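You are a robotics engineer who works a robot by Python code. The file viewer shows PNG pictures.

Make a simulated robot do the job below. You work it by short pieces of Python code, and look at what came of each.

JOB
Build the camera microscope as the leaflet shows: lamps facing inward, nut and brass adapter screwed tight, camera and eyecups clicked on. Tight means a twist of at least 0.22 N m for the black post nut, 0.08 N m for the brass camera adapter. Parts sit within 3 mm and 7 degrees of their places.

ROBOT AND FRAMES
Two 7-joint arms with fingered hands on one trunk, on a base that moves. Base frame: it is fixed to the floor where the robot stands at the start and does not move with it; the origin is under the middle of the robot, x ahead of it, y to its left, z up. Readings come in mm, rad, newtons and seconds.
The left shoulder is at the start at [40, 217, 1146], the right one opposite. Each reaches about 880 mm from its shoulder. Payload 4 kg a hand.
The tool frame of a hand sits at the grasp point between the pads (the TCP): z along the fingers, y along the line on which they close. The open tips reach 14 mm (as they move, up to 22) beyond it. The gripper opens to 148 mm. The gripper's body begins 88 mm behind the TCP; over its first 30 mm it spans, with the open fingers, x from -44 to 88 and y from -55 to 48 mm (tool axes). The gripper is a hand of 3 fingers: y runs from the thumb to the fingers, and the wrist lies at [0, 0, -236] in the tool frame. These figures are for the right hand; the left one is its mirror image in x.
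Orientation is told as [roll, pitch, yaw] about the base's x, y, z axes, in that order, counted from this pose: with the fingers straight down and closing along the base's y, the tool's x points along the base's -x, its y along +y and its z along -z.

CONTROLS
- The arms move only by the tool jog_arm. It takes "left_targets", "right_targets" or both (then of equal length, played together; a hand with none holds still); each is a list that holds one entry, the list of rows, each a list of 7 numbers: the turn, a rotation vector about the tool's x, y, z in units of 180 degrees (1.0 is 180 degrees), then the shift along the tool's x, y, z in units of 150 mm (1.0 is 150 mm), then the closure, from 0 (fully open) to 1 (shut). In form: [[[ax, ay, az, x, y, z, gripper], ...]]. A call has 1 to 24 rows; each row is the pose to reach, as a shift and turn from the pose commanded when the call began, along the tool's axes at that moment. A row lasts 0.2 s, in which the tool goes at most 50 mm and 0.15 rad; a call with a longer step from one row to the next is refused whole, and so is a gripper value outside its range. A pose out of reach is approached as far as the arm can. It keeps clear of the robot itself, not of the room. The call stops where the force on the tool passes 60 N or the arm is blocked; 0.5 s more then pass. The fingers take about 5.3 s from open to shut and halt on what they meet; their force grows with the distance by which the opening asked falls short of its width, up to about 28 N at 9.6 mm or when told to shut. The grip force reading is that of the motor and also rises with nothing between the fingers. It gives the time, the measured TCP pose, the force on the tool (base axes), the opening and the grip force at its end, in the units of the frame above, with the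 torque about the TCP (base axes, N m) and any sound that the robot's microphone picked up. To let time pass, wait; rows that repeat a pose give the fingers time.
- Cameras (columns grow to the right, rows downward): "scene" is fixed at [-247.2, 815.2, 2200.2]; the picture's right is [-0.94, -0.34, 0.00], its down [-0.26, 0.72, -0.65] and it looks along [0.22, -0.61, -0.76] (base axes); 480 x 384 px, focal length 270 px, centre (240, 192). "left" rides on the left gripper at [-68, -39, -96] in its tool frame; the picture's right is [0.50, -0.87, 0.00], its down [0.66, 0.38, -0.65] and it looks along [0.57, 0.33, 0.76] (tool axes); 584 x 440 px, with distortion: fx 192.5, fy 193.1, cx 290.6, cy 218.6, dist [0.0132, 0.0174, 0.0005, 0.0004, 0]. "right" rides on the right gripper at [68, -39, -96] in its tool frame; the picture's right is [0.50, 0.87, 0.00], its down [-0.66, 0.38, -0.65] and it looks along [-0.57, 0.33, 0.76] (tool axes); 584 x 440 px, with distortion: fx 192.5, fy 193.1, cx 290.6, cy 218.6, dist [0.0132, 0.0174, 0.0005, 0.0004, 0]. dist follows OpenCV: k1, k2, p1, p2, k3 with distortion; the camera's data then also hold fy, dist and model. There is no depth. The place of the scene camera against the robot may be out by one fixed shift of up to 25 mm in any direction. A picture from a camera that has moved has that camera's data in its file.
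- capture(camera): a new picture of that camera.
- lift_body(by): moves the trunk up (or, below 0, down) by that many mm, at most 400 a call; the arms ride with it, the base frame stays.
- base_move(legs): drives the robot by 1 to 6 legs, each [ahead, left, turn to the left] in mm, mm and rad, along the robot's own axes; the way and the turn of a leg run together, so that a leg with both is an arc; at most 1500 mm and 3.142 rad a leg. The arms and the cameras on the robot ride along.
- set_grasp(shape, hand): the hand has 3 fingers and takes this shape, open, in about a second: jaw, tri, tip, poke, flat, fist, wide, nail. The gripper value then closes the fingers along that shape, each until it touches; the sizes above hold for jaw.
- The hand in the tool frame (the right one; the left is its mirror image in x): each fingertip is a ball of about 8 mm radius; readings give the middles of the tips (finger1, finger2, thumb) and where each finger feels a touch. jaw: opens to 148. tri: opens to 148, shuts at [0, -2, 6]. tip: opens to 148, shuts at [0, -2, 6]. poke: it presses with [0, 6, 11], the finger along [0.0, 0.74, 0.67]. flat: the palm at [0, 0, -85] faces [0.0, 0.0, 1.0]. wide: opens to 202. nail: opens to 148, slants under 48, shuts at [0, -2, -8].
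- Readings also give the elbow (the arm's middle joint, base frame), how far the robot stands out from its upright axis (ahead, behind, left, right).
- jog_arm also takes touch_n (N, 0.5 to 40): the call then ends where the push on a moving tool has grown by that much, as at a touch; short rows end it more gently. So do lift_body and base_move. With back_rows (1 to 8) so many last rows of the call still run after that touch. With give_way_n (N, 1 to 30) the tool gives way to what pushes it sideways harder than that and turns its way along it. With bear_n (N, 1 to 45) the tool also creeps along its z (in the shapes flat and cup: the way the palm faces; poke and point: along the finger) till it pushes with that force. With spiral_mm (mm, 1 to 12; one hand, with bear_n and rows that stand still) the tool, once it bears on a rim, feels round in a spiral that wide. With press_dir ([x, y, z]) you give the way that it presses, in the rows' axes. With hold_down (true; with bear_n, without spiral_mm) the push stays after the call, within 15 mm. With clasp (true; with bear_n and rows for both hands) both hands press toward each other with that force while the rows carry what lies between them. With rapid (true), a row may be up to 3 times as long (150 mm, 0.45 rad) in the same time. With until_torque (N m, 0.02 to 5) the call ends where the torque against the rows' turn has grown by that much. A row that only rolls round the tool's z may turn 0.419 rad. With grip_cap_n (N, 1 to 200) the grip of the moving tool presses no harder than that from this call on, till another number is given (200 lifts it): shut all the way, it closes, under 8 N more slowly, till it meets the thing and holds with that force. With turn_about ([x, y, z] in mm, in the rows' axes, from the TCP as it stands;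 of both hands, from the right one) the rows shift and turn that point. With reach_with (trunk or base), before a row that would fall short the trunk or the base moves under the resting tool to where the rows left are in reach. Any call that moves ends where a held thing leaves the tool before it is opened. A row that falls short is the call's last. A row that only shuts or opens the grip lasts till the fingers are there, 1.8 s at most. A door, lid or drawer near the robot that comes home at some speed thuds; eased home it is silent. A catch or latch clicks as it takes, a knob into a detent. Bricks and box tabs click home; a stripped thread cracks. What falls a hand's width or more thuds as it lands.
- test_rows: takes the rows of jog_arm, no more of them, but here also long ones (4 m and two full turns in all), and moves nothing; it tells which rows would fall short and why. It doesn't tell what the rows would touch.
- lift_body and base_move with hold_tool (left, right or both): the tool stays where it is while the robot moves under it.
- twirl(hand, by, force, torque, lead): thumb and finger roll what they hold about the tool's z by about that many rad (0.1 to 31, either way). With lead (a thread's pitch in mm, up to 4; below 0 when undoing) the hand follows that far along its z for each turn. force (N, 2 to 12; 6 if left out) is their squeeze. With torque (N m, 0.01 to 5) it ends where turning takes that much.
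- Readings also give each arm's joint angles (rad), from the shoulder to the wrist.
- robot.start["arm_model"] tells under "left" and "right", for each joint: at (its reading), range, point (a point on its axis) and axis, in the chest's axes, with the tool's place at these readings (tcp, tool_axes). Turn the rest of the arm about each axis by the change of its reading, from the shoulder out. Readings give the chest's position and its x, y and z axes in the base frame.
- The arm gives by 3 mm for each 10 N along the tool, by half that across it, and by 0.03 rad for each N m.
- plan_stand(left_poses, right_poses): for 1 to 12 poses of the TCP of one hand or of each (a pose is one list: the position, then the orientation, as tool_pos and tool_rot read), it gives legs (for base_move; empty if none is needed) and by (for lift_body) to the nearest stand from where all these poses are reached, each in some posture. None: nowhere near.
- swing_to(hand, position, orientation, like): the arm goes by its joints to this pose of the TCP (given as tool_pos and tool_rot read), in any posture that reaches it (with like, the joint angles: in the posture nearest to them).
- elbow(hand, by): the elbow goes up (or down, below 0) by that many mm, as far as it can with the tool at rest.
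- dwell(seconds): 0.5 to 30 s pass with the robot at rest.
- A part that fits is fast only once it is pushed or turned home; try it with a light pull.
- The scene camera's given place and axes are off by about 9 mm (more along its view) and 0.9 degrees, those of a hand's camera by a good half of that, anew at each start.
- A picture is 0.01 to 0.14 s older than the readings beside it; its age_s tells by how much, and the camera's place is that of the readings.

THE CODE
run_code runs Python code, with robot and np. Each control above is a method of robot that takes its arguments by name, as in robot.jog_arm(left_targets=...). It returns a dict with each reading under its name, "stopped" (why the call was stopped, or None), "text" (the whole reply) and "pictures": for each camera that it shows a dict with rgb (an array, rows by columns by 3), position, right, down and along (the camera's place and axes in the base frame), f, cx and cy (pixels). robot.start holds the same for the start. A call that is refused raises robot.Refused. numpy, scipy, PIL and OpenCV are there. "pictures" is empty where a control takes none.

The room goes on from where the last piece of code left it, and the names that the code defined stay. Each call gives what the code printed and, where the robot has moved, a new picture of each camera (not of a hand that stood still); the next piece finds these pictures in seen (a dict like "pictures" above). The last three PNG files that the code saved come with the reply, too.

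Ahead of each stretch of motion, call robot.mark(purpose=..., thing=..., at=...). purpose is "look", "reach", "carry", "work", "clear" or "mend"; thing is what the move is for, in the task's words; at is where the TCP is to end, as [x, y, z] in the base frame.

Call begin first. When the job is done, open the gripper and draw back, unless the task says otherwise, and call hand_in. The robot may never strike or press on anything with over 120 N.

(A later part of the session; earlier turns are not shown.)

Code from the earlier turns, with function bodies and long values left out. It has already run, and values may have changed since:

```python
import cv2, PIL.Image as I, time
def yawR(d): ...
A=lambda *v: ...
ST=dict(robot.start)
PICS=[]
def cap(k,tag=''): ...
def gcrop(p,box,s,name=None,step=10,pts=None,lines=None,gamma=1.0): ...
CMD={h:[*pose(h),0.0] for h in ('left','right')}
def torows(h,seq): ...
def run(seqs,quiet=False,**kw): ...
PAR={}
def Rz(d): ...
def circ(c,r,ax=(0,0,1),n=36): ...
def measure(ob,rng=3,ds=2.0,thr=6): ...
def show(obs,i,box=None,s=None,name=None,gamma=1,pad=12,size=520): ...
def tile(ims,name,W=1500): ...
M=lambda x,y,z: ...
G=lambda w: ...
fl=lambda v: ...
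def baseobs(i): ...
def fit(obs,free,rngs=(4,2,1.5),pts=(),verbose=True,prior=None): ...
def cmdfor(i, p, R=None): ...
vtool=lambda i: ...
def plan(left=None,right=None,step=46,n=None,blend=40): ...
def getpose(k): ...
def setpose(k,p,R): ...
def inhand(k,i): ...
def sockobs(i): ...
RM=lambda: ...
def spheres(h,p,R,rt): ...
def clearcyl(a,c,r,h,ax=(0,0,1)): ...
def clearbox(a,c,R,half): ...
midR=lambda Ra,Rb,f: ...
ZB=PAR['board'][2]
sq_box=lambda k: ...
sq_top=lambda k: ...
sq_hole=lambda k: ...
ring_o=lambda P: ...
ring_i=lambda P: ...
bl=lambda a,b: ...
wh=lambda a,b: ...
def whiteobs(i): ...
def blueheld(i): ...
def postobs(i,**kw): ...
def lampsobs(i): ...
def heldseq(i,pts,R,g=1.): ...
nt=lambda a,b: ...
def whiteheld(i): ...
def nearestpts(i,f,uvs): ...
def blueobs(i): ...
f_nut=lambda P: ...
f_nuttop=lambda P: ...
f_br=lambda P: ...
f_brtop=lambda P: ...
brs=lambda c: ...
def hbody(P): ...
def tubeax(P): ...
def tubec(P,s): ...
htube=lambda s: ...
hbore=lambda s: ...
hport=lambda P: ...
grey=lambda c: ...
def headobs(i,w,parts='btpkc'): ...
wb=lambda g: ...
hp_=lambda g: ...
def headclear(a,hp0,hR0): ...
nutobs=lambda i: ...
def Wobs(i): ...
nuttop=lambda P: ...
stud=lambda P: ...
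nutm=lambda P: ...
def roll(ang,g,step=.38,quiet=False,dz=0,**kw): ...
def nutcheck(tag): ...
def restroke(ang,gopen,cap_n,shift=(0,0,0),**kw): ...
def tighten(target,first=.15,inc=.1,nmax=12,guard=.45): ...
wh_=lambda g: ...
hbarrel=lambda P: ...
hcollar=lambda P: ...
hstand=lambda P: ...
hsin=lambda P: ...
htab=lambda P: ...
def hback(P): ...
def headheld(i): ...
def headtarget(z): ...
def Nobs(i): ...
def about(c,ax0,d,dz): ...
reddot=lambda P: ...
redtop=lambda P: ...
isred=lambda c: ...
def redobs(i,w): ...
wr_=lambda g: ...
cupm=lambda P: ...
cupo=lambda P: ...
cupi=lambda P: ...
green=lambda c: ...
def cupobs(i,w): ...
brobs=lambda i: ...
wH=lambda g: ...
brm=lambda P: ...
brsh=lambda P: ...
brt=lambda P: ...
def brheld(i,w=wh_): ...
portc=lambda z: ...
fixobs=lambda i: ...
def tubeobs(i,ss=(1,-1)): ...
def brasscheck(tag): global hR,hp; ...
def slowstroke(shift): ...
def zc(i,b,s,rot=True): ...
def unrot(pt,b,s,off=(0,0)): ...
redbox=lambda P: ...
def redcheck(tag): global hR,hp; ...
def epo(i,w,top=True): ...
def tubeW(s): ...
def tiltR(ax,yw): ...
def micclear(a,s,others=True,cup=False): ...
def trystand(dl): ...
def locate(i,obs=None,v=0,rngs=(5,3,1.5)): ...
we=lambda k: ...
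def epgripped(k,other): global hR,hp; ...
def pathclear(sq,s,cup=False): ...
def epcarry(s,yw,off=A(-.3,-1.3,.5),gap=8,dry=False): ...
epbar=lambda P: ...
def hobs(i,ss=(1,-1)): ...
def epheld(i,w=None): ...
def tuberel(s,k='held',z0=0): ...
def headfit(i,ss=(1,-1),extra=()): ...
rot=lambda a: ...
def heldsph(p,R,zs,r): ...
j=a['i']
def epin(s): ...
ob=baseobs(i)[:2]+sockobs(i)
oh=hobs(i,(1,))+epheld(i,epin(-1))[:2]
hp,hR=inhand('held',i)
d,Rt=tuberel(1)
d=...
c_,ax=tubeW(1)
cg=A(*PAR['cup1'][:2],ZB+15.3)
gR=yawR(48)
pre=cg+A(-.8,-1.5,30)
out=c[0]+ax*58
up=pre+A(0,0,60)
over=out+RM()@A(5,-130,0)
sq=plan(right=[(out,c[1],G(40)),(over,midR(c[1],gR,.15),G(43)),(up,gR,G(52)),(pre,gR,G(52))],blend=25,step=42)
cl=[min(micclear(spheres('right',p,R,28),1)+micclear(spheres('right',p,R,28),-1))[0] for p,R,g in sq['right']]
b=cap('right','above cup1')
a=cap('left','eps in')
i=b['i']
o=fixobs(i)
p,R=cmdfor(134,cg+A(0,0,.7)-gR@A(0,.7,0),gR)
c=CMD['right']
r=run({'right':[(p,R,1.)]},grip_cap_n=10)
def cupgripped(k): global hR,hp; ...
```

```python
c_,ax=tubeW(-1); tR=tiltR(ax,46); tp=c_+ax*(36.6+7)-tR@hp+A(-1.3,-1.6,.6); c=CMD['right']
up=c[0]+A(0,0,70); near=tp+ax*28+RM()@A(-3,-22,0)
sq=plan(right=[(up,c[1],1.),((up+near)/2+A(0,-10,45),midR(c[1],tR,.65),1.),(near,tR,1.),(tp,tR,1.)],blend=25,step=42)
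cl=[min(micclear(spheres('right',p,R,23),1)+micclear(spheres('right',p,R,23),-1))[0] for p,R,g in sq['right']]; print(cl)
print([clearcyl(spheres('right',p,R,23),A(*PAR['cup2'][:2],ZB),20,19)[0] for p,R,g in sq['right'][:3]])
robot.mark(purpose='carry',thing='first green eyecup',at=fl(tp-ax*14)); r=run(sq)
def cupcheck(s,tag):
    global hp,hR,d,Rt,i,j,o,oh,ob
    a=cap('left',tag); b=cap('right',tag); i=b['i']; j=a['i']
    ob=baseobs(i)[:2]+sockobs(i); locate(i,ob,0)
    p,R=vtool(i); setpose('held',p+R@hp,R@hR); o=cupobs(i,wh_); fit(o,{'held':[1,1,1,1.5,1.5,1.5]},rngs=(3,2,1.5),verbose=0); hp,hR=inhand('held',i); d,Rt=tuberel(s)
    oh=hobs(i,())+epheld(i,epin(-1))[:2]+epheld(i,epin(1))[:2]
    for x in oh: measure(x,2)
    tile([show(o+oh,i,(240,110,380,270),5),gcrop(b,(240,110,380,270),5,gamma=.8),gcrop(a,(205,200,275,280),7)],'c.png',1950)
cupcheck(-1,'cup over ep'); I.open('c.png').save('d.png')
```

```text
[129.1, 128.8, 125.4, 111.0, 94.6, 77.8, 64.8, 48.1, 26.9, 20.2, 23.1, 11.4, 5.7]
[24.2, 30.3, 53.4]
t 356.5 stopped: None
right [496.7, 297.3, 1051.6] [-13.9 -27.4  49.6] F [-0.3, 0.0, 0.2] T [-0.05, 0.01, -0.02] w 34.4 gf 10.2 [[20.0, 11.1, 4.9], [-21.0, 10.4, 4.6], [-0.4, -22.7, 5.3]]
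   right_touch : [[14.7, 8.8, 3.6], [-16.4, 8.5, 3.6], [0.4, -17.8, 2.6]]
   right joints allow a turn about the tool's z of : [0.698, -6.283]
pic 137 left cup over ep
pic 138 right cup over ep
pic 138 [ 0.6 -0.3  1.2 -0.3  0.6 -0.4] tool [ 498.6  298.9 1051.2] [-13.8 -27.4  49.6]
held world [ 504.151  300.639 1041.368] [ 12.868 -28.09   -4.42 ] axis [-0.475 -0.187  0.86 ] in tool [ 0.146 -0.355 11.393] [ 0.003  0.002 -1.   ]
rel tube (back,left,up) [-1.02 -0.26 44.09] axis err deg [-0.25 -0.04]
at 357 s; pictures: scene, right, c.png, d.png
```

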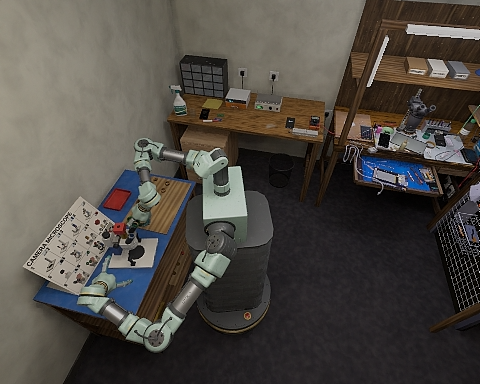

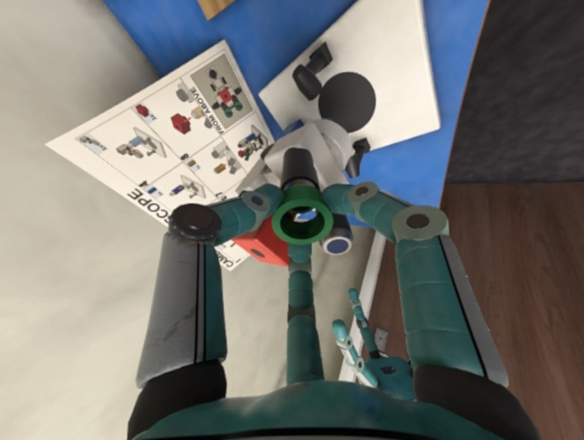

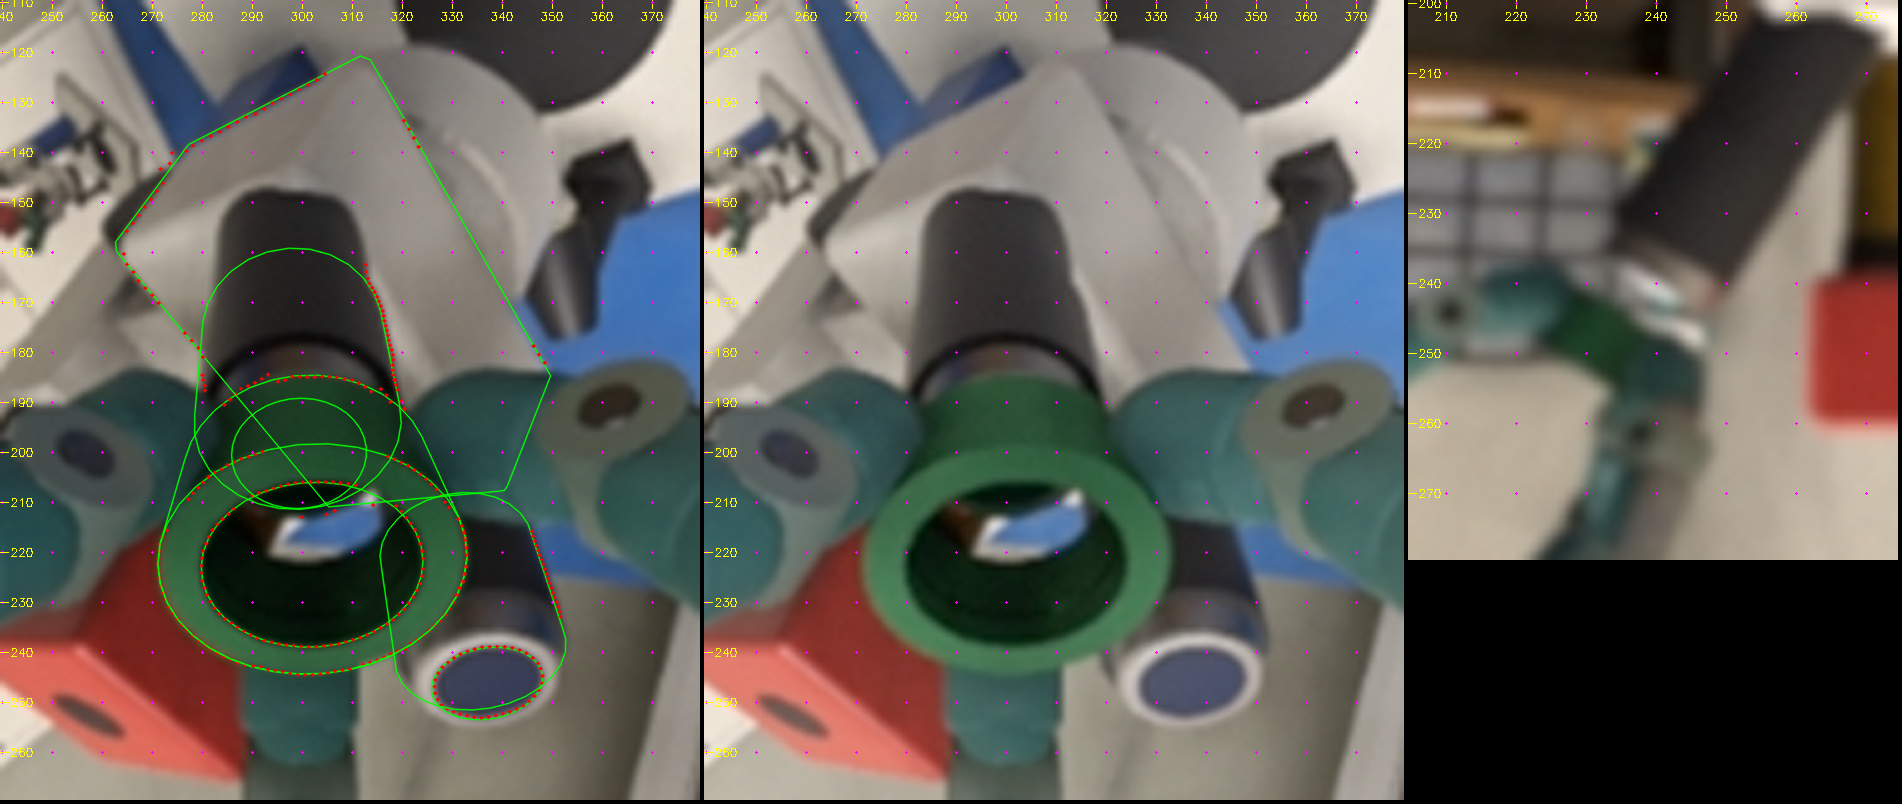

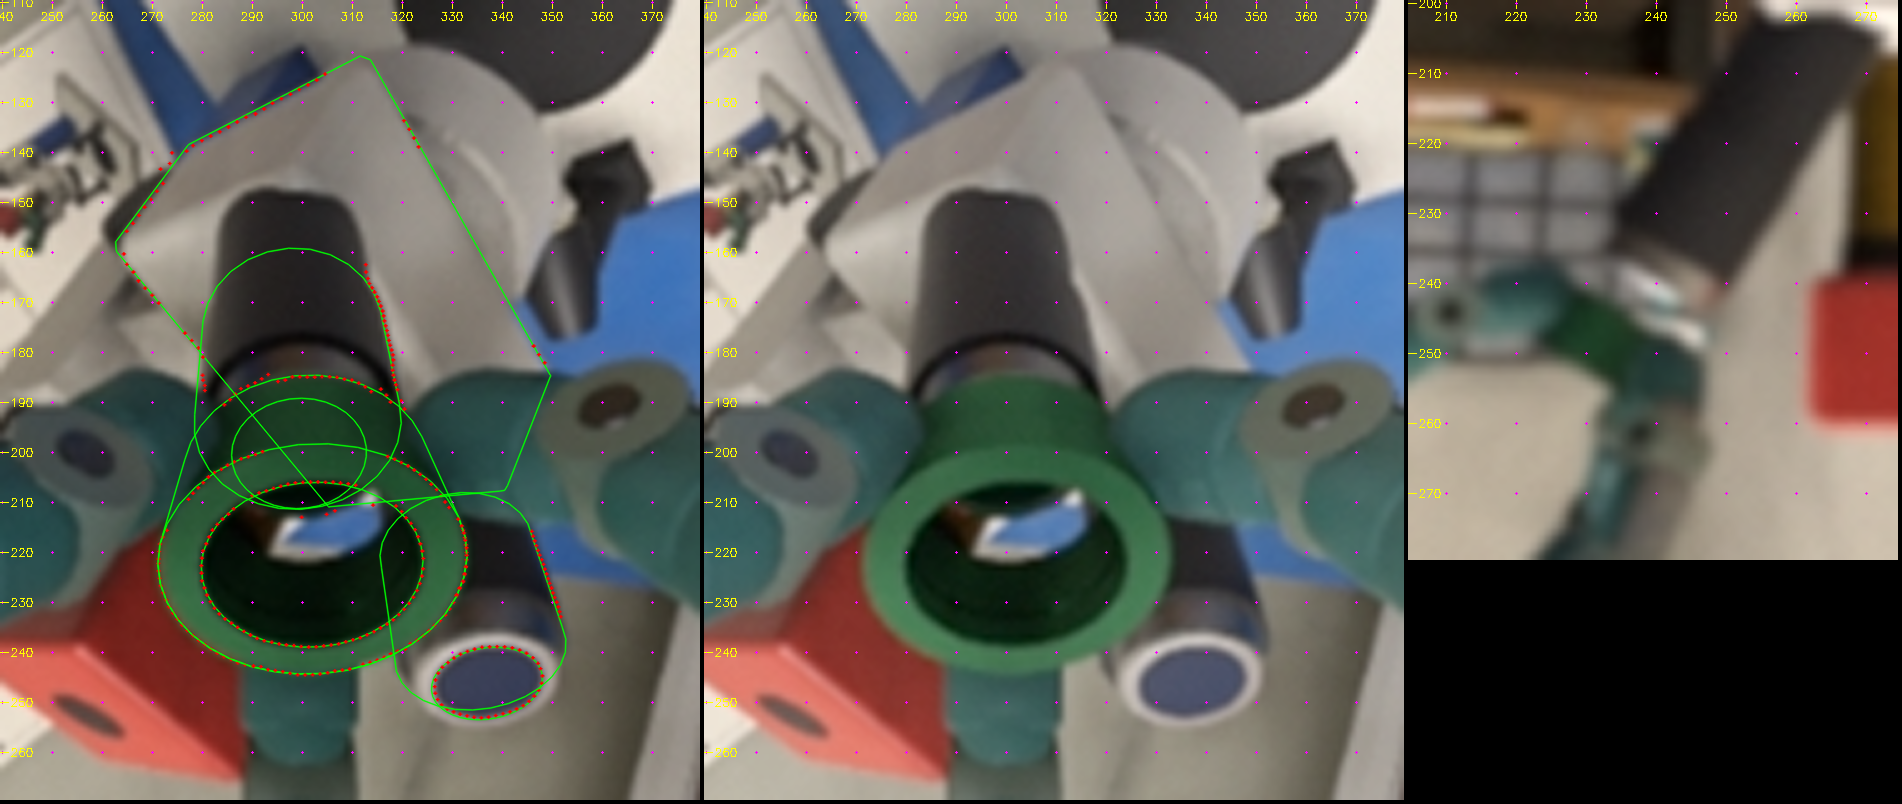

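```python
c=CMD['right']; c_,ax=tubeW(-1); p0=c[0]-Rt@A(-.6,-.3,0); pm=A(ST['right_tool_pos'])
robot.mark(purpose='work',thing='first green eyecup',at=fl(p0-ax*15))
r=run({'right':[(p0-ax*z,c[1],1.) for z in (2.5,5,7,9,11,13,14.5,16,17.3,18.5)]},touch_n=6)
print('went',(A(ST['right_tool_pos'])-pm)@Rt)
cupcheck(-1,'cup on ep'); 'c.png'
```

```text
t 358.8 stopped: None
right [505.8, 299.2, 1037.7] [-13.9 -27.4  49.6] F [-3.4, -1.5, 4.3] T [0.03, 0.0, -0.03] w 34.5 gf 10.4 [[19.5, 10.8, 5.1], [-21.0, 10.4, 4.6], [-0.4, -22.7, 5.3]]
   right_touch : [[15.2, 8.9, 3.6], [-16.8, 7.6, 4.1], [0.4, -18.2, 4.2]]
   right joints allow a turn about the tool's z of : [0.698, -6.283]
   heard : snap
went [  0.888  -1.537 -16.628]
pic 139 left cup on ep
pic 140 right cup on ep
pic 140 [-1.   0.4  0.2 -0.4 -0.5 -0.3] tool [ 506.9  302.2 1037.3] [-13.8 -27.4  49.7]
held world [ 511.946  303.329 1028.013] [ 12.131 -27.308  -4.083] axis [-0.462 -0.178  0.869] in tool [ 0.609 -0.574 10.588] [-0.014 -0.001 -1.   ]
rel tube (back,left,up) [-0.68 -0.6  28.4 ] axis err deg [0.74 0.2 ]
at 359 s; pictures: scene, right, c.png
```

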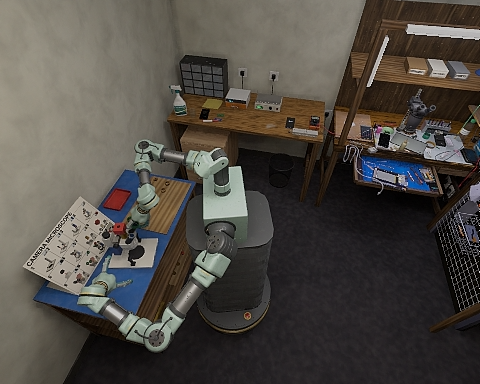

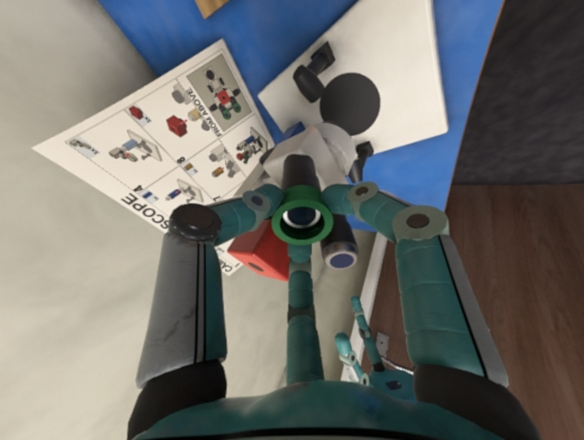

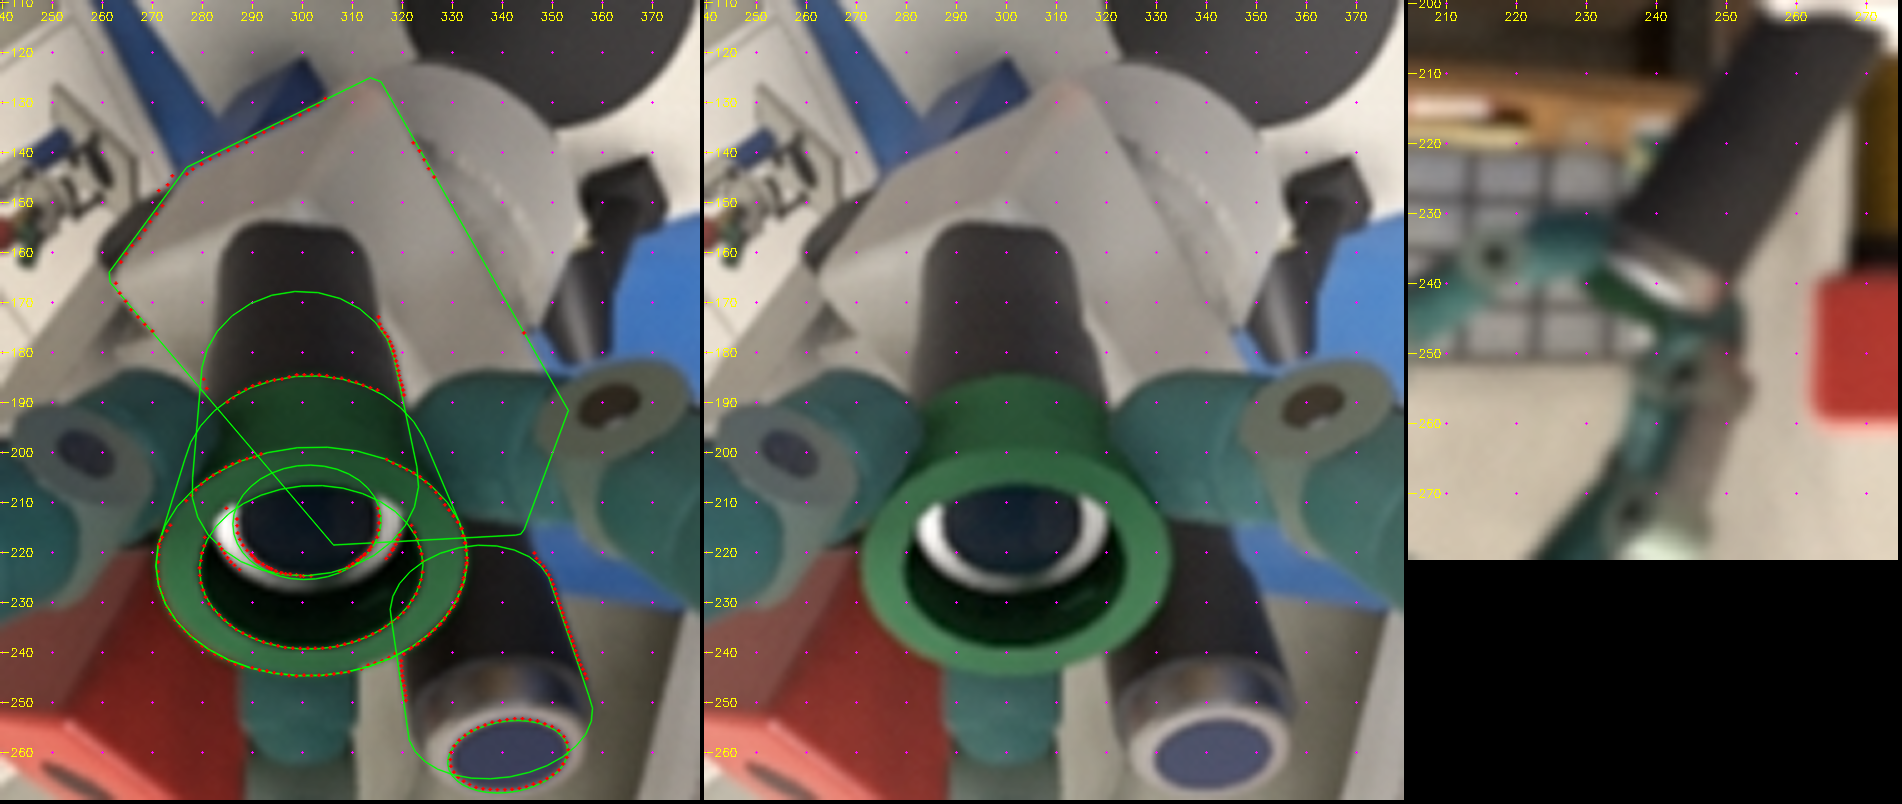

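```python
i0=i; pm=A(ST['right_tool_pos']); r=run({'right':[(p0-ax*z,c[1],1.) for z in (16,14.2)]})
print('went',(A(ST['right_tool_pos'])-pm)@Rt)
b=cap('right','cup pulled')
tile([gcrop(PICS[k],(265,145,365,275),7,gamma=.8) for k in (i0,b['i'])],'c.png')
```

```text
t 359.5 stopped: None
right [506.6, 300.6, 1038.6] [-13.8 -27.4  49.6] F [-1.2, -0.7, 0.3] T [-0.01, 0.0, 0.04] w 33.6 gf 10.1 [[19.1, 11.0, 4.7], [-20.3, 10.8, 5.0], [-0.4, -22.7, 5.3]]
   right_touch : [[15.7, 8.7, 3.8], [-16.7, 7.6, 4.9], [-0.6, -17.8, 2.7]]
   right joints allow a turn about the tool's z of : [0.698, -6.283]
went [1.522 1.036 0.14 ]
pic 141 right cup pulled
at 360 s; pictures: scene, c.png
```

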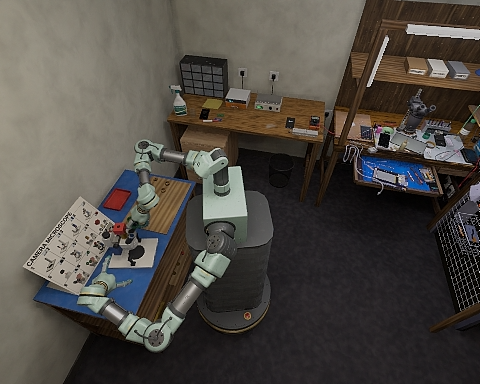

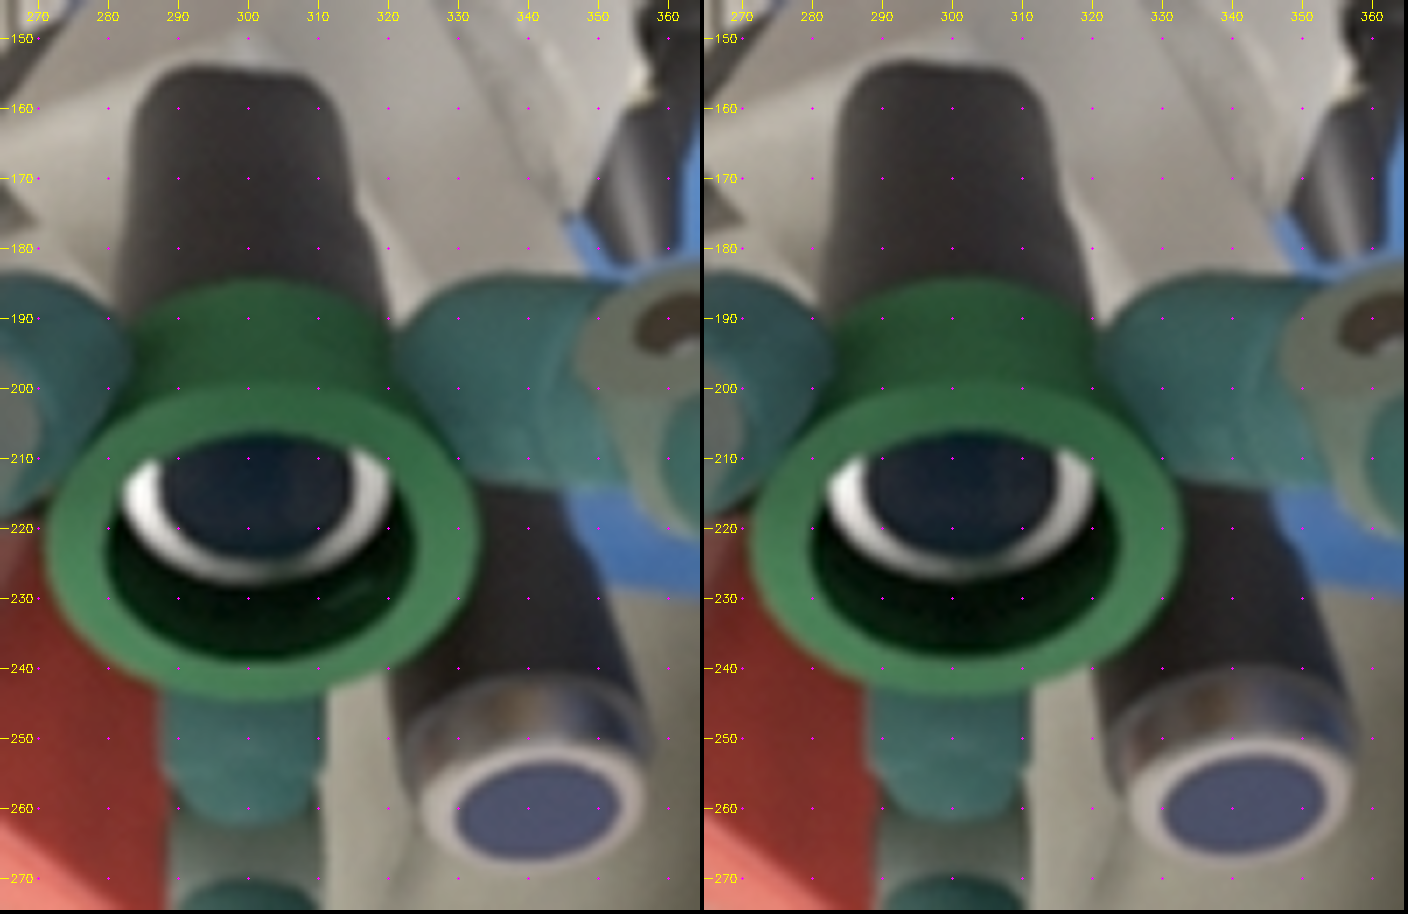

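```python
r=run({'right':[(p0-ax*z,c[1],1.) for z in (12.8,12.)]})
print('went',(A(ST['right_tool_pos'])-pm)@Rt)
b=cap('right','cup pulled')
def lensrel(i,s):
    ob=baseobs(i)[:2]+sockobs(i)+epheld(i,epin(-s))[:1]*(s==-1)+hobs(i,()); locate(i,ob,0)
    p,R=vtool(i); setpose('held',p+R@hp,R@hR); fit(cupobs(i,wh_),{'held':[1,1,1,.3,.3,.3]},rngs=(3,2,1.5),verbose=0); dc,_=tuberel(s)
    p,R=getpose('held'); PAR['lz']=A([7.]).ravel(); ol=[dict(i=i,f=wh_(lambda P:circ((0,0,P['lz'][0]),10.)),col=lambda a,b:b.max()<70 and b[2]>=b[1] and a.sum()>b.sum()+100 and not green(a),ds=1.)]
    fit(ol,{'lz':[3]},rngs=(3,2,1.5),verbose=0); print(' lens above cup bottom',PAR['lz'],len(ol[0]['m']))
for k in (140,141,142): lensrel(k,-1)
tile([gcrop(PICS[k],(265,145,365,275),7,gamma=.8) for k in (i0,b['i'])],'c.png')
```

```text
t 360.3 stopped: None
right [504.8, 299.5, 1041.4] [-13.8 -27.5  49.6] F [-0.4, -0.2, -0.2] T [0.04, -0.02, -0.01] w 33.5 gf 9.8 [[18.7, 10.7, 5.4], [-21.3, 11.1, 6.5], [-0.4, -22.7, 5.3]]
   right_touch : [[14.4, 9.2, 4.2], [-15.8, 8.8, 3.7], [0.3, -18.4, 2.3]]
   right joints allow a turn about the tool's z of : [0.698, -6.283]
went [1.155 0.662 3.606]
pic 142 right cup pulled
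pic 140 [-1.3  0.6 -0.1 -0.5 -0.4  0.3] tool [ 507.   301.9 1037.8] [-13.8 -27.4  49.7]
rel tube (back,left,up) [-0.51 -0.87 28.88] axis err deg [0.8  0.21]
 lens above cup bottom [8.304] 42
pic 141 [-1.1  0.6  2.1 -1.5  1.   1.4] tool [ 506.9  302.1 1038.5] [-13.8 -27.4  49.6]
rel tube (back,left,up) [-0.1  -0.61 28.97] axis err deg [0.9  0.39]
 lens above cup bottom [8.225] 39
pic 142 [-0.7  0.2  0.8 -1.2  1.   1.1] tool [ 506.   301.7 1040.7] [-13.8 -27.4  49.6]
rel tube (back,left,up) [ 0.27 -0.59 31.11] axis err deg [0.9  0.47]
 lens above cup bottom [8.224] 41
at 360 s; pictures: scene, c.png
```

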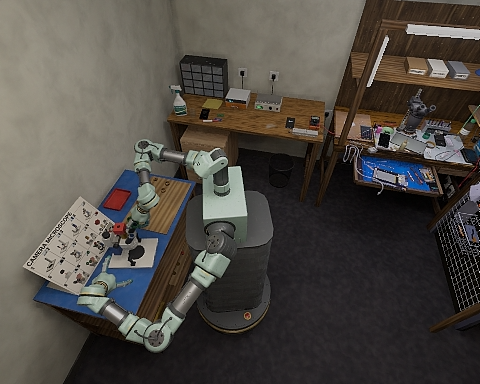

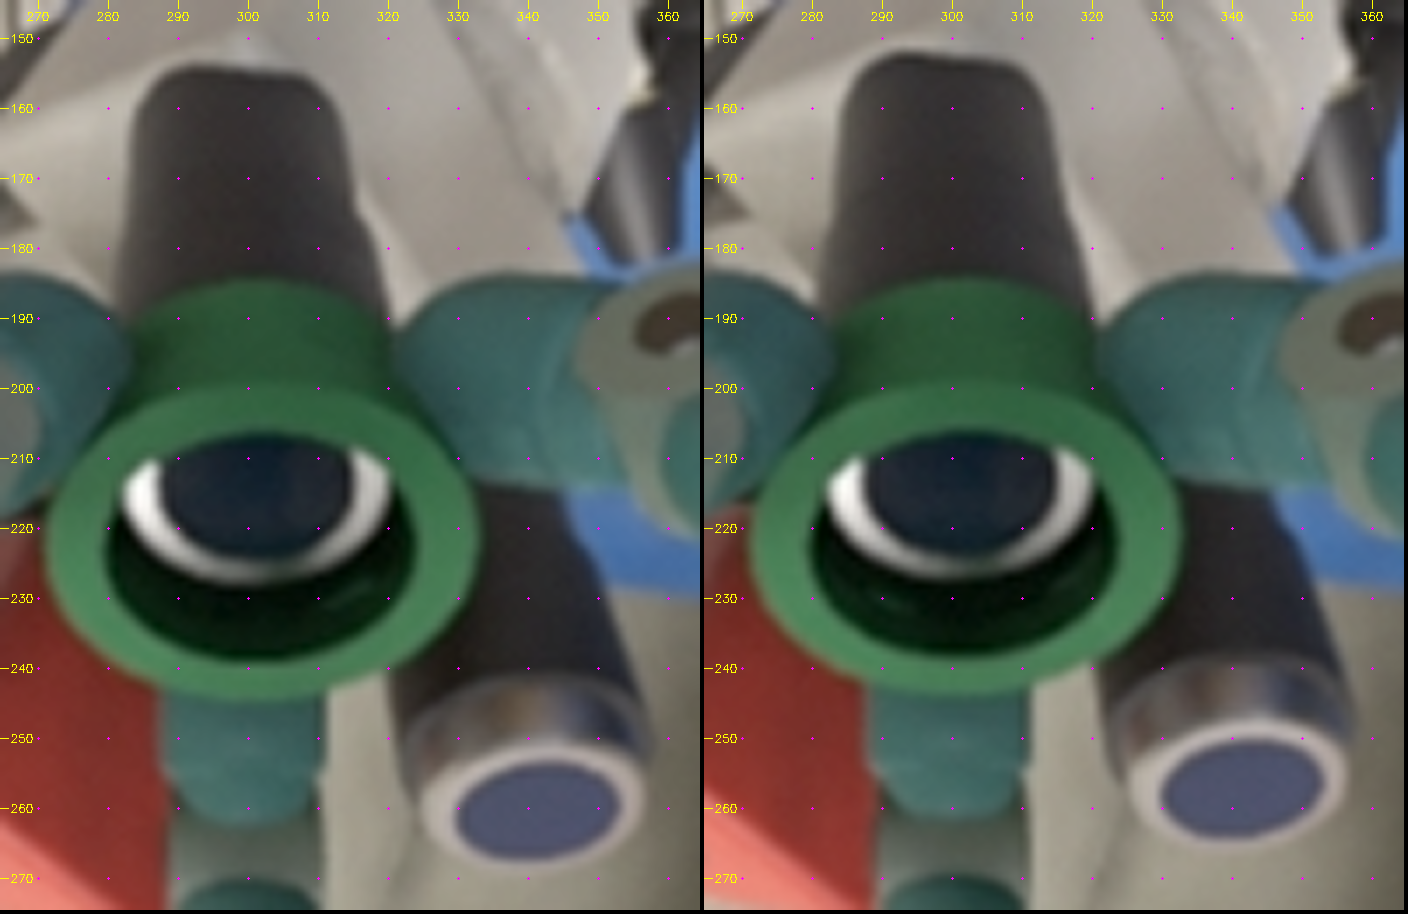

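```python
print(micclear(spheres('right',c_+ax*40,c[1],32),-1))
r=run({'right':[(p0-ax*z,c[1],1.) for z in (14,15.8)]})
c=CMD['right']; robot.mark(purpose='clear',thing='first green eyecup',at=fl(c[0]+ax*40))
r=run({'right':[(c[0],c[1],G(48))]},quiet=True); print(r['right_grip_width'],r.get('right_touch'),r['right_fingertips'])
cg=A(*PAR['cup2'][:2],ZB+15.3); gR=yawR(52); pre=cg+A(-.8,-1.8,30); c=CMD['right']
out=c[0]+ax*50; over=out+RM()@A(20,-75,-5); up=pre+A(0,0,60)
robot.mark(purpose='reach',thing='second green eyecup',at=fl(cg))
sq=plan(right=[(out,c[1],G(48)),(over,midR(c[1],gR,.15),G(50)),(up,gR,G(52)),(pre,gR,G(52))],blend=22,step=42)
cl=[min(micclear(spheres('right',p,R,32),1,cup=True)+micclear(spheres('right',p,R,32),-1))[0] for p,R,g in sq['right']]; print(cl); assert min(cl[2:])>12 and min(cl)>1.5
cl=[clearbox(spheres('right',p,R,34),M(45,0,100),RM(),(65,45,100))[0] for p,R,g in sq['right']]; print(cl); assert min(cl)>15
r=run(sq)
b=cap('right','above cup2'); a=cap('left','cup1 on'); i=b['i']
o=[baseobs(i)[2]]+cupobs(i,we('cup2')); locate(i,o,1)
print('cup in tool',vtool(i)[1].T@(cg-vtool(i)[0]))
tile([show(o,i,(220,130,370,270),5),gcrop(a,(220,170,320,280),7)],'c.png',1800)
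```

```text
[(13.8, 'f25'), (22.5, 'f20'), (13.4, 'f23')]
t 361.1 stopped: None
right [506.0, 299.8, 1039.4] [-13.9 -27.4  49.6] F [0.3, 0.4, 0.0] T [0.02, 0.01, 0.01] w 33.5 gf 9.6 [[19.8, 10.7, 4.8], [-19.9, 11.1, 4.8], [-0.4, -22.7, 5.3]]
   right_touch : [[15.5, 10.0, 4.5], [-15.6, 7.8, 3.8], [0.0, -18.0, 2.5]]
   right joints allow a turn about the tool's z of : [0.698, -6.283]
48.1 None [[27.1, 14.9, 6.3], [-27.5, 15.9, 5.4], [-0.6, -30.8, 6.2]]
[3.3, 11.8, 25.0, 23.5, 37.3, 49.8, 67.9, 84.8, 107.8, 132.6, 156.9, 162.1, 163.3, 163.4]
[52.5, 72.9, 89.6, 83.1, 73.2, 60.8, 60.4, 68.5, 81.2, 99.6, 116.0, 119.3, 119.3, 119.3]
t 366.4 stopped: None
right [713.4, 171.5, 832.9] [-0.2  0.1 51.9] F [-0.4, 0.7, 0.8] T [-0.01, 0.03, -0.01] w 52.6 gf 0.1 [[28.5, 17.2, 6.0], [-29.6, 16.4, 6.3], [0.4, -34.2, 6.4]]
   right joints allow a turn about the tool's z of : [1.92, -4.189]
pic 143 right above cup2
pic 144 left cup1 on
pic143 [-0.7 -0.1  0.   1.5  1.3 -1.4] sd [0.3 0.3 0.2 1.7 1.8 0.6]
rms [(143, 136, 0.15), (143, 102, 0.16), (143, 35, 0.1), (143, 51, 0.33)]
pic 143 [-0.7 -0.1  0.   1.5  1.3 -1.4] tool [713.8 173.7 833.4] [-0.2  0.  51.9]
cup in tool [-0.329  0.581 29.328]
at 366 s; pictures: scene, right, c.png
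```

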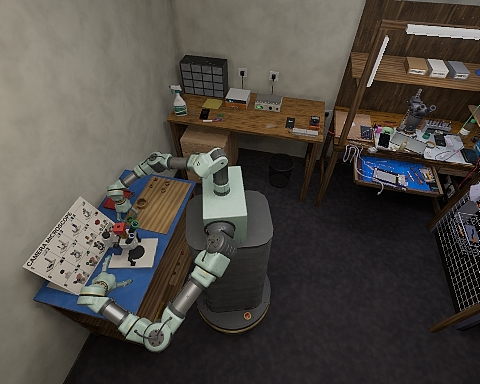

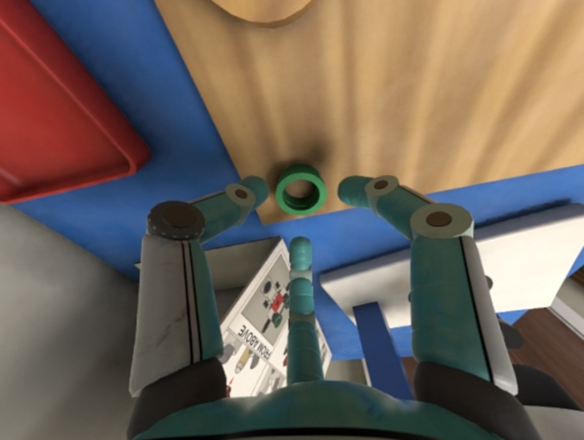

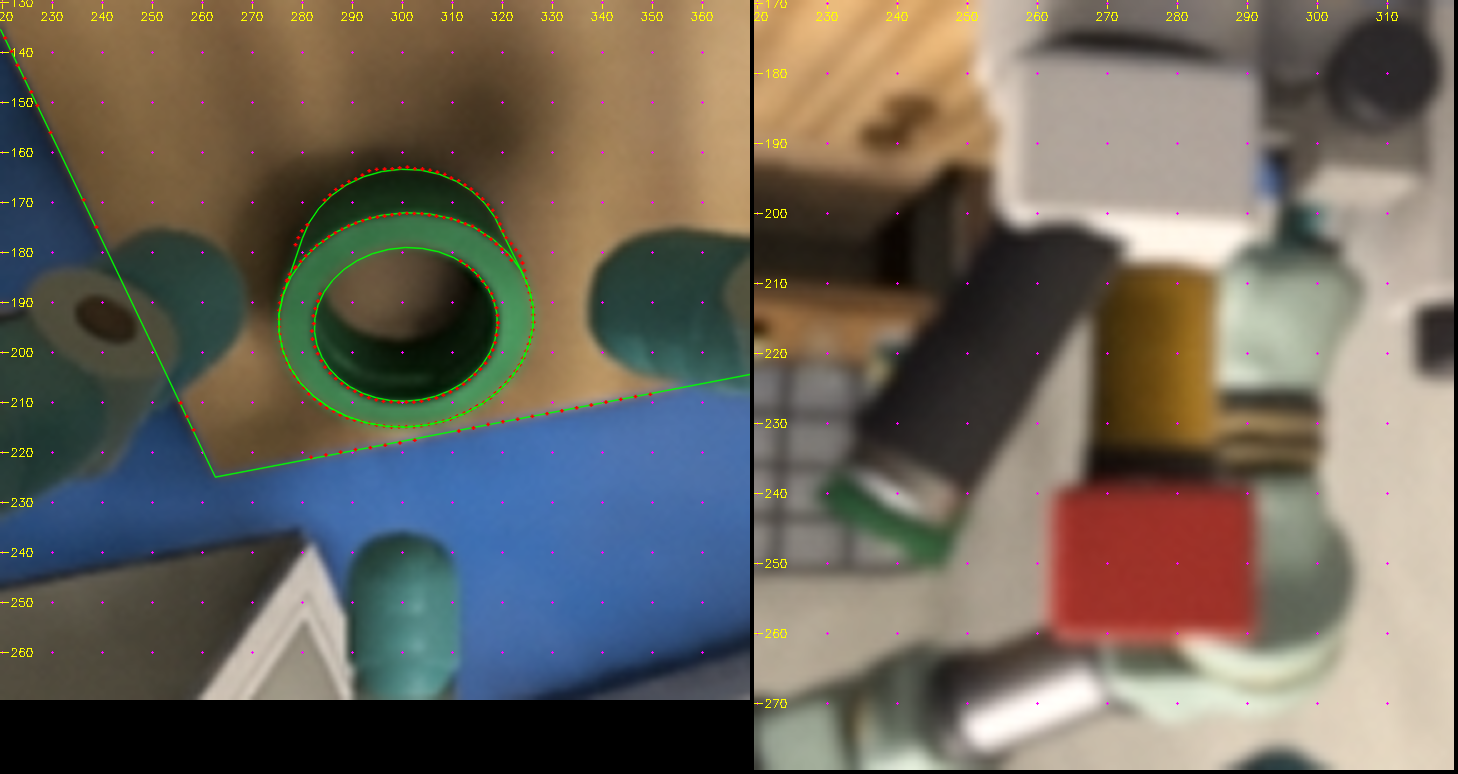

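```python
p,R=cmdfor(143,cg+A(0,0,.7)-gR@A(0,.2,0),gR); c=CMD['right']
r=run({'right':[(p+A(0,0,z),R,G(50)) for z in (22,10,3,0)]},quiet=True); print(r['right_tool_pos'],r['right_ft_force'],r.get('right_touch'))
r=run({'right':[(p,R,1.)]},grip_cap_n=10)
cupgripped('cup2')
c_,ax=tubeW(1); print([(yw,min(micclear(spheres('right',c_+ax*39.5,tiltR(ax,yw),32),1,cup=True))) for yw in (55,60,63,66,70)])
tR=tiltR(ax,62); tp=c_+ax*(36.6+7)-tR@hp+A(-1.2,-1.6,.6); c=CMD['right']
up=c[0]+A(0,0,70); over=tp+ax*32+RM()@A(5,-125,0); near=tp+ax*32+RM()@A(0,-8,0)
sq=plan(right=[(up,c[1],1.),(over,midR(c[1],tR,.88),1.),(near,tR,1.),(tp,tR,1.)],blend=22,step=42)
print([min(micclear(spheres('right',p,R,23),1,cup=True)+micclear(spheres('right',p,R,23),-1))[0] for p,R,g in sq['right']])
print(robot.test_rows(right_targets=[torows('right',sq['right'])])['text'])
```

```text
[714.1, 173.2, 805.7] [0.9, -0.7, -0.3] None
t 369.0 stopped: None
right [714.2, 173.3, 805.5] [-0.2  0.1 51.9] F [-0.3, -0.1, 0.8] T [-0.03, -0.01, 0.02] w 35.3 gf 7.1 [[19.5, 11.5, 4.7], [-22.6, 12.5, 4.8], [-0.3, -24.0, 5.2]]
   left_mean force : [-0.02, -0.11, 0.14]
   right_mean force : [0.09, 0.17, 0.13]
   right_touch : [[15.6, 8.8, 2.8], [-17.5, 9.9, 2.5], [-0.4, -18.9, 3.2]]
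   right joints allow a turn about the tool's z of : [1.92, -4.189]
pic 145 right cup2 gripped
pic 145 [-0.7  0.7  0.8 -1.1  0.3  0.7] tool [714.4 175.1 804.3] [-0.  -0.1 51.9]
held [713.5 182.2 780.9   6.9  -4.    0. ] sd [0.2 0.3 0.3 0.5 0.7]
rms [(145, 27, 0.96), (145, 30, 0.37), (145, 23, 0.65)]
held world [713.458 182.221 780.915] [ 6.902 -3.987 -0.241] axis [-0.07 -0.12  0.99] in tool [-4.924  5.157 23.438] [ 0.135 -0.02  -0.991]
[(55, (7.6, 'th4')), (60, (10.8, 'th4')), (63, (11.1, 'th0')), (66, (10.0, 'th0')), (70, (8.6, 'th0'))]
[163.9, 163.7, 160.8, 139.1, 115.6, 92.1, 73.3, 51.0, 36.7, 35.2, 37.9, 35.8, 37.1, 31.7, 20.5, 15.9]
every row is in reach
right fingertips at the last pose, as now bent (base frame): [[459.0, 336.0, 1046.0], [472.0, 372.0, 1061.0], [494.0, 335.0, 1065.0]]
at 369 s; pictures: scene, right, c.png
```

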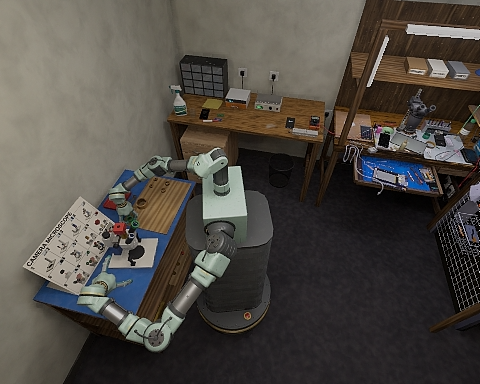

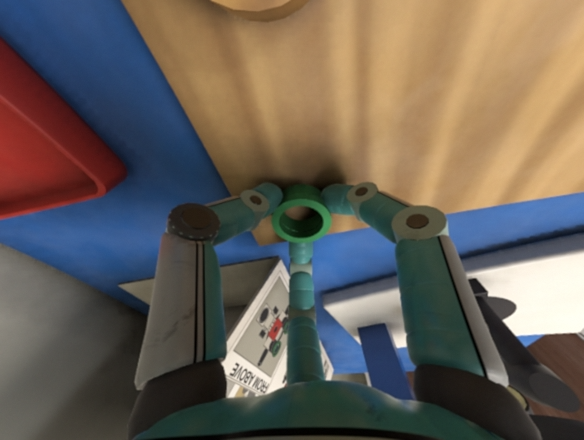

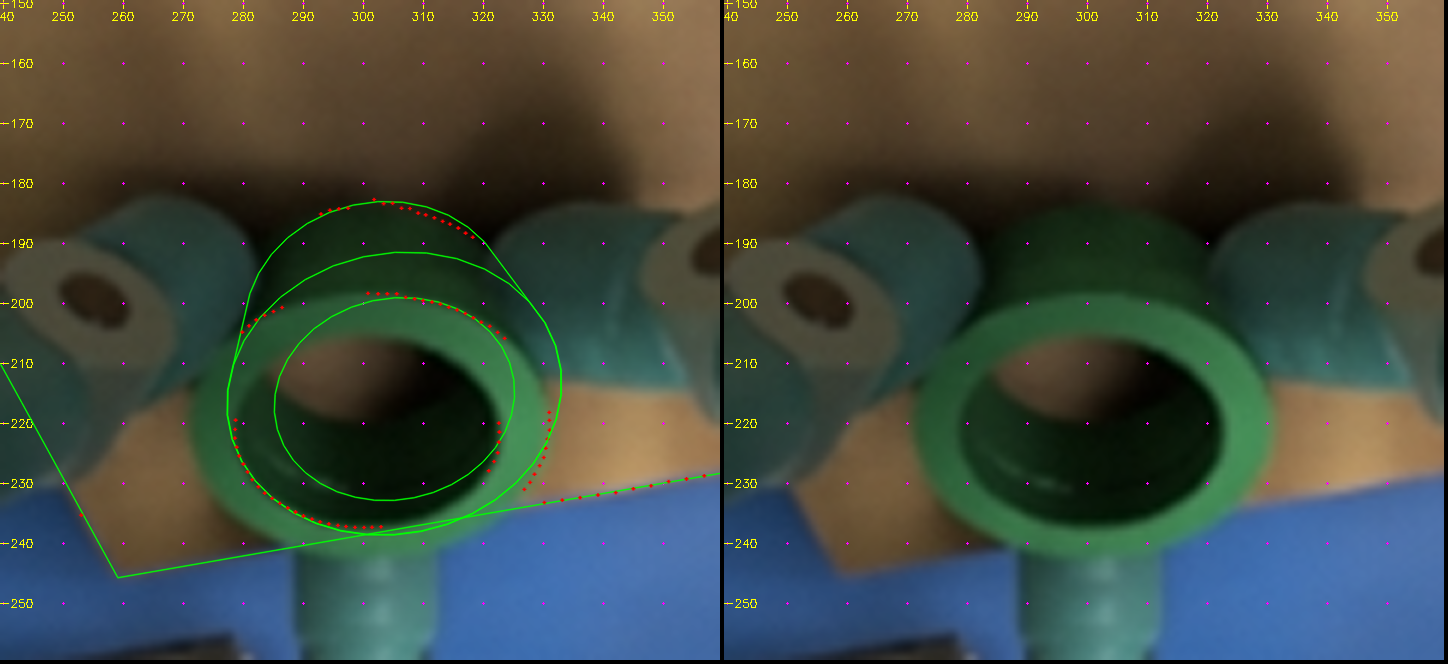

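```python
b=cap('right','cup2 gripped'); i=b['i']; PAR['pic%d'%i]=PAR['pic145'].copy(); print(ST['right_finger_force'],ST['right_grip_width'])
p,R=vtool(i); setpose('held',p+R@A(0,-.3,11.8),np.eye(3)); o=cupobs(i,wh_); fit(o,{'held':[2,2,2,3,3,0]},rngs=(3,2,1.5)); hp,hR=inhand('held',i)
show(o,i,(240,150,360,260),6,'c.png')
tp=c_+ax*(36.6+7)-tR@A(.2,-.4,11.6)+A(-1.2,-1.6,.6); c=CMD['right']
up=c[0]+A(0,0,70); over=tp+ax*32+RM()@A(5,-125,0); near=tp+ax*32+RM()@A(0,-8,0)
sq=plan(right=[(up,c[1],1.),(over,midR(c[1],tR,.88),1.),(near,tR,1.),(tp,tR,1.)],blend=22,step=42)
print([min(micclear(spheres('right',p,R,23),1,cup=True)+micclear(spheres('right',p,R,23),-1))[0] for p,R,g in sq['right']])
```

```text
pic 146 right cup2 gripped
7.1 35.3
held [714.6 174.9 791.3  -1.5   2.3   0. ] sd [0.1 0.3 0.3 0.3 0.4]
rms [(146, 67, 0.25), (146, 45, 0.09), (146, 61, 0.17)]
held world [714.641 174.948 791.276] [-1.55   2.296 -0.031] axis [0.04  0.027 0.999] in tool [ 0.048 -0.264 13.069] [-0.048 -0.015 -0.999]
[163.9, 163.7, 160.9, 139.2, 114.2, 89.8, 69.0, 46.8, 29.8, 24.2, 24.0, 24.0, 25.3, 23.6, 13.1, 5.8]
at 369 s; pictures: c.png
```

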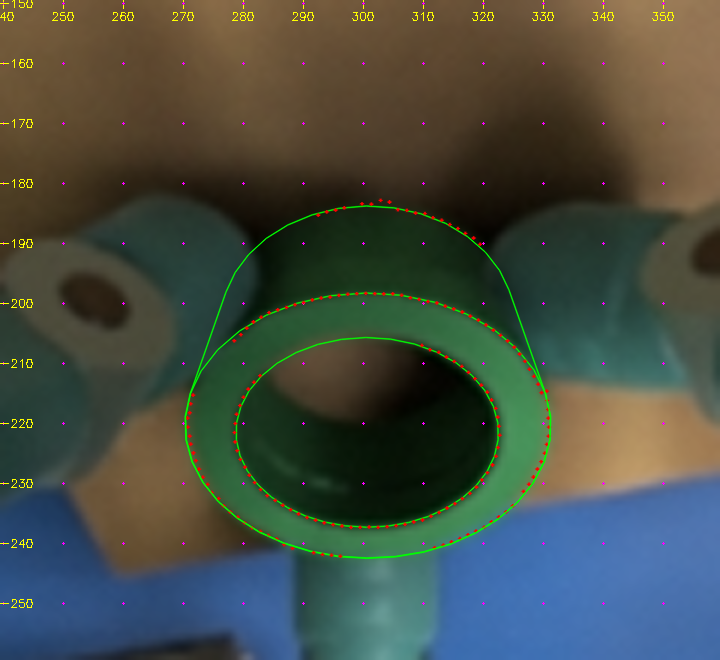

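```python
robot.mark(purpose='carry',thing='second green eyecup',at=fl(tp-ax*14)); r=run(sq,grip_cap_n=10.5)
hp=A(.1,-.3,12.4)
cupcheck(1,'cup2 over ep'); 'c.png'
```

```text
t 373.3 stopped: None
right [473.6, 355.7, 1051.4] [-21.  -22.5  66.5] F [0.4, 0.1, -0.4] T [0.03, 0.01, -0.03] w 35.3 gf 7.0 [[19.5, 11.5, 4.7], [-20.9, 12.0, 4.8], [-0.3, -24.0, 5.2]]
   right_touch : [[15.1, 8.4, 2.7], [-17.2, 8.9, 3.1], [0.1, -19.9, 2.6]]
   right joints allow a turn about the tool's z of : [1.047, -6.109]
pic 147 left cup2 over ep
pic 148 right cup2 over ep
pic 148 [-2.4 -0.7 -0.  -0.  -0.1 -1.6] tool [ 475.3  357.9 1051.3] [-21.1 -22.4  66.6]
held world [ 481.715  360.673 1041.335] [  7.174 -29.61    8.825] axis [-0.465 -0.199  0.863] in tool [-0.907 -0.408 12.12 ] [ 0.01  -0.012 -1.   ]
rel tube (back,left,up) [-0.08  1.55 43.55] axis err deg [ 0.06 -0.87]
at 373 s; pictures: scene, right, c.png
```

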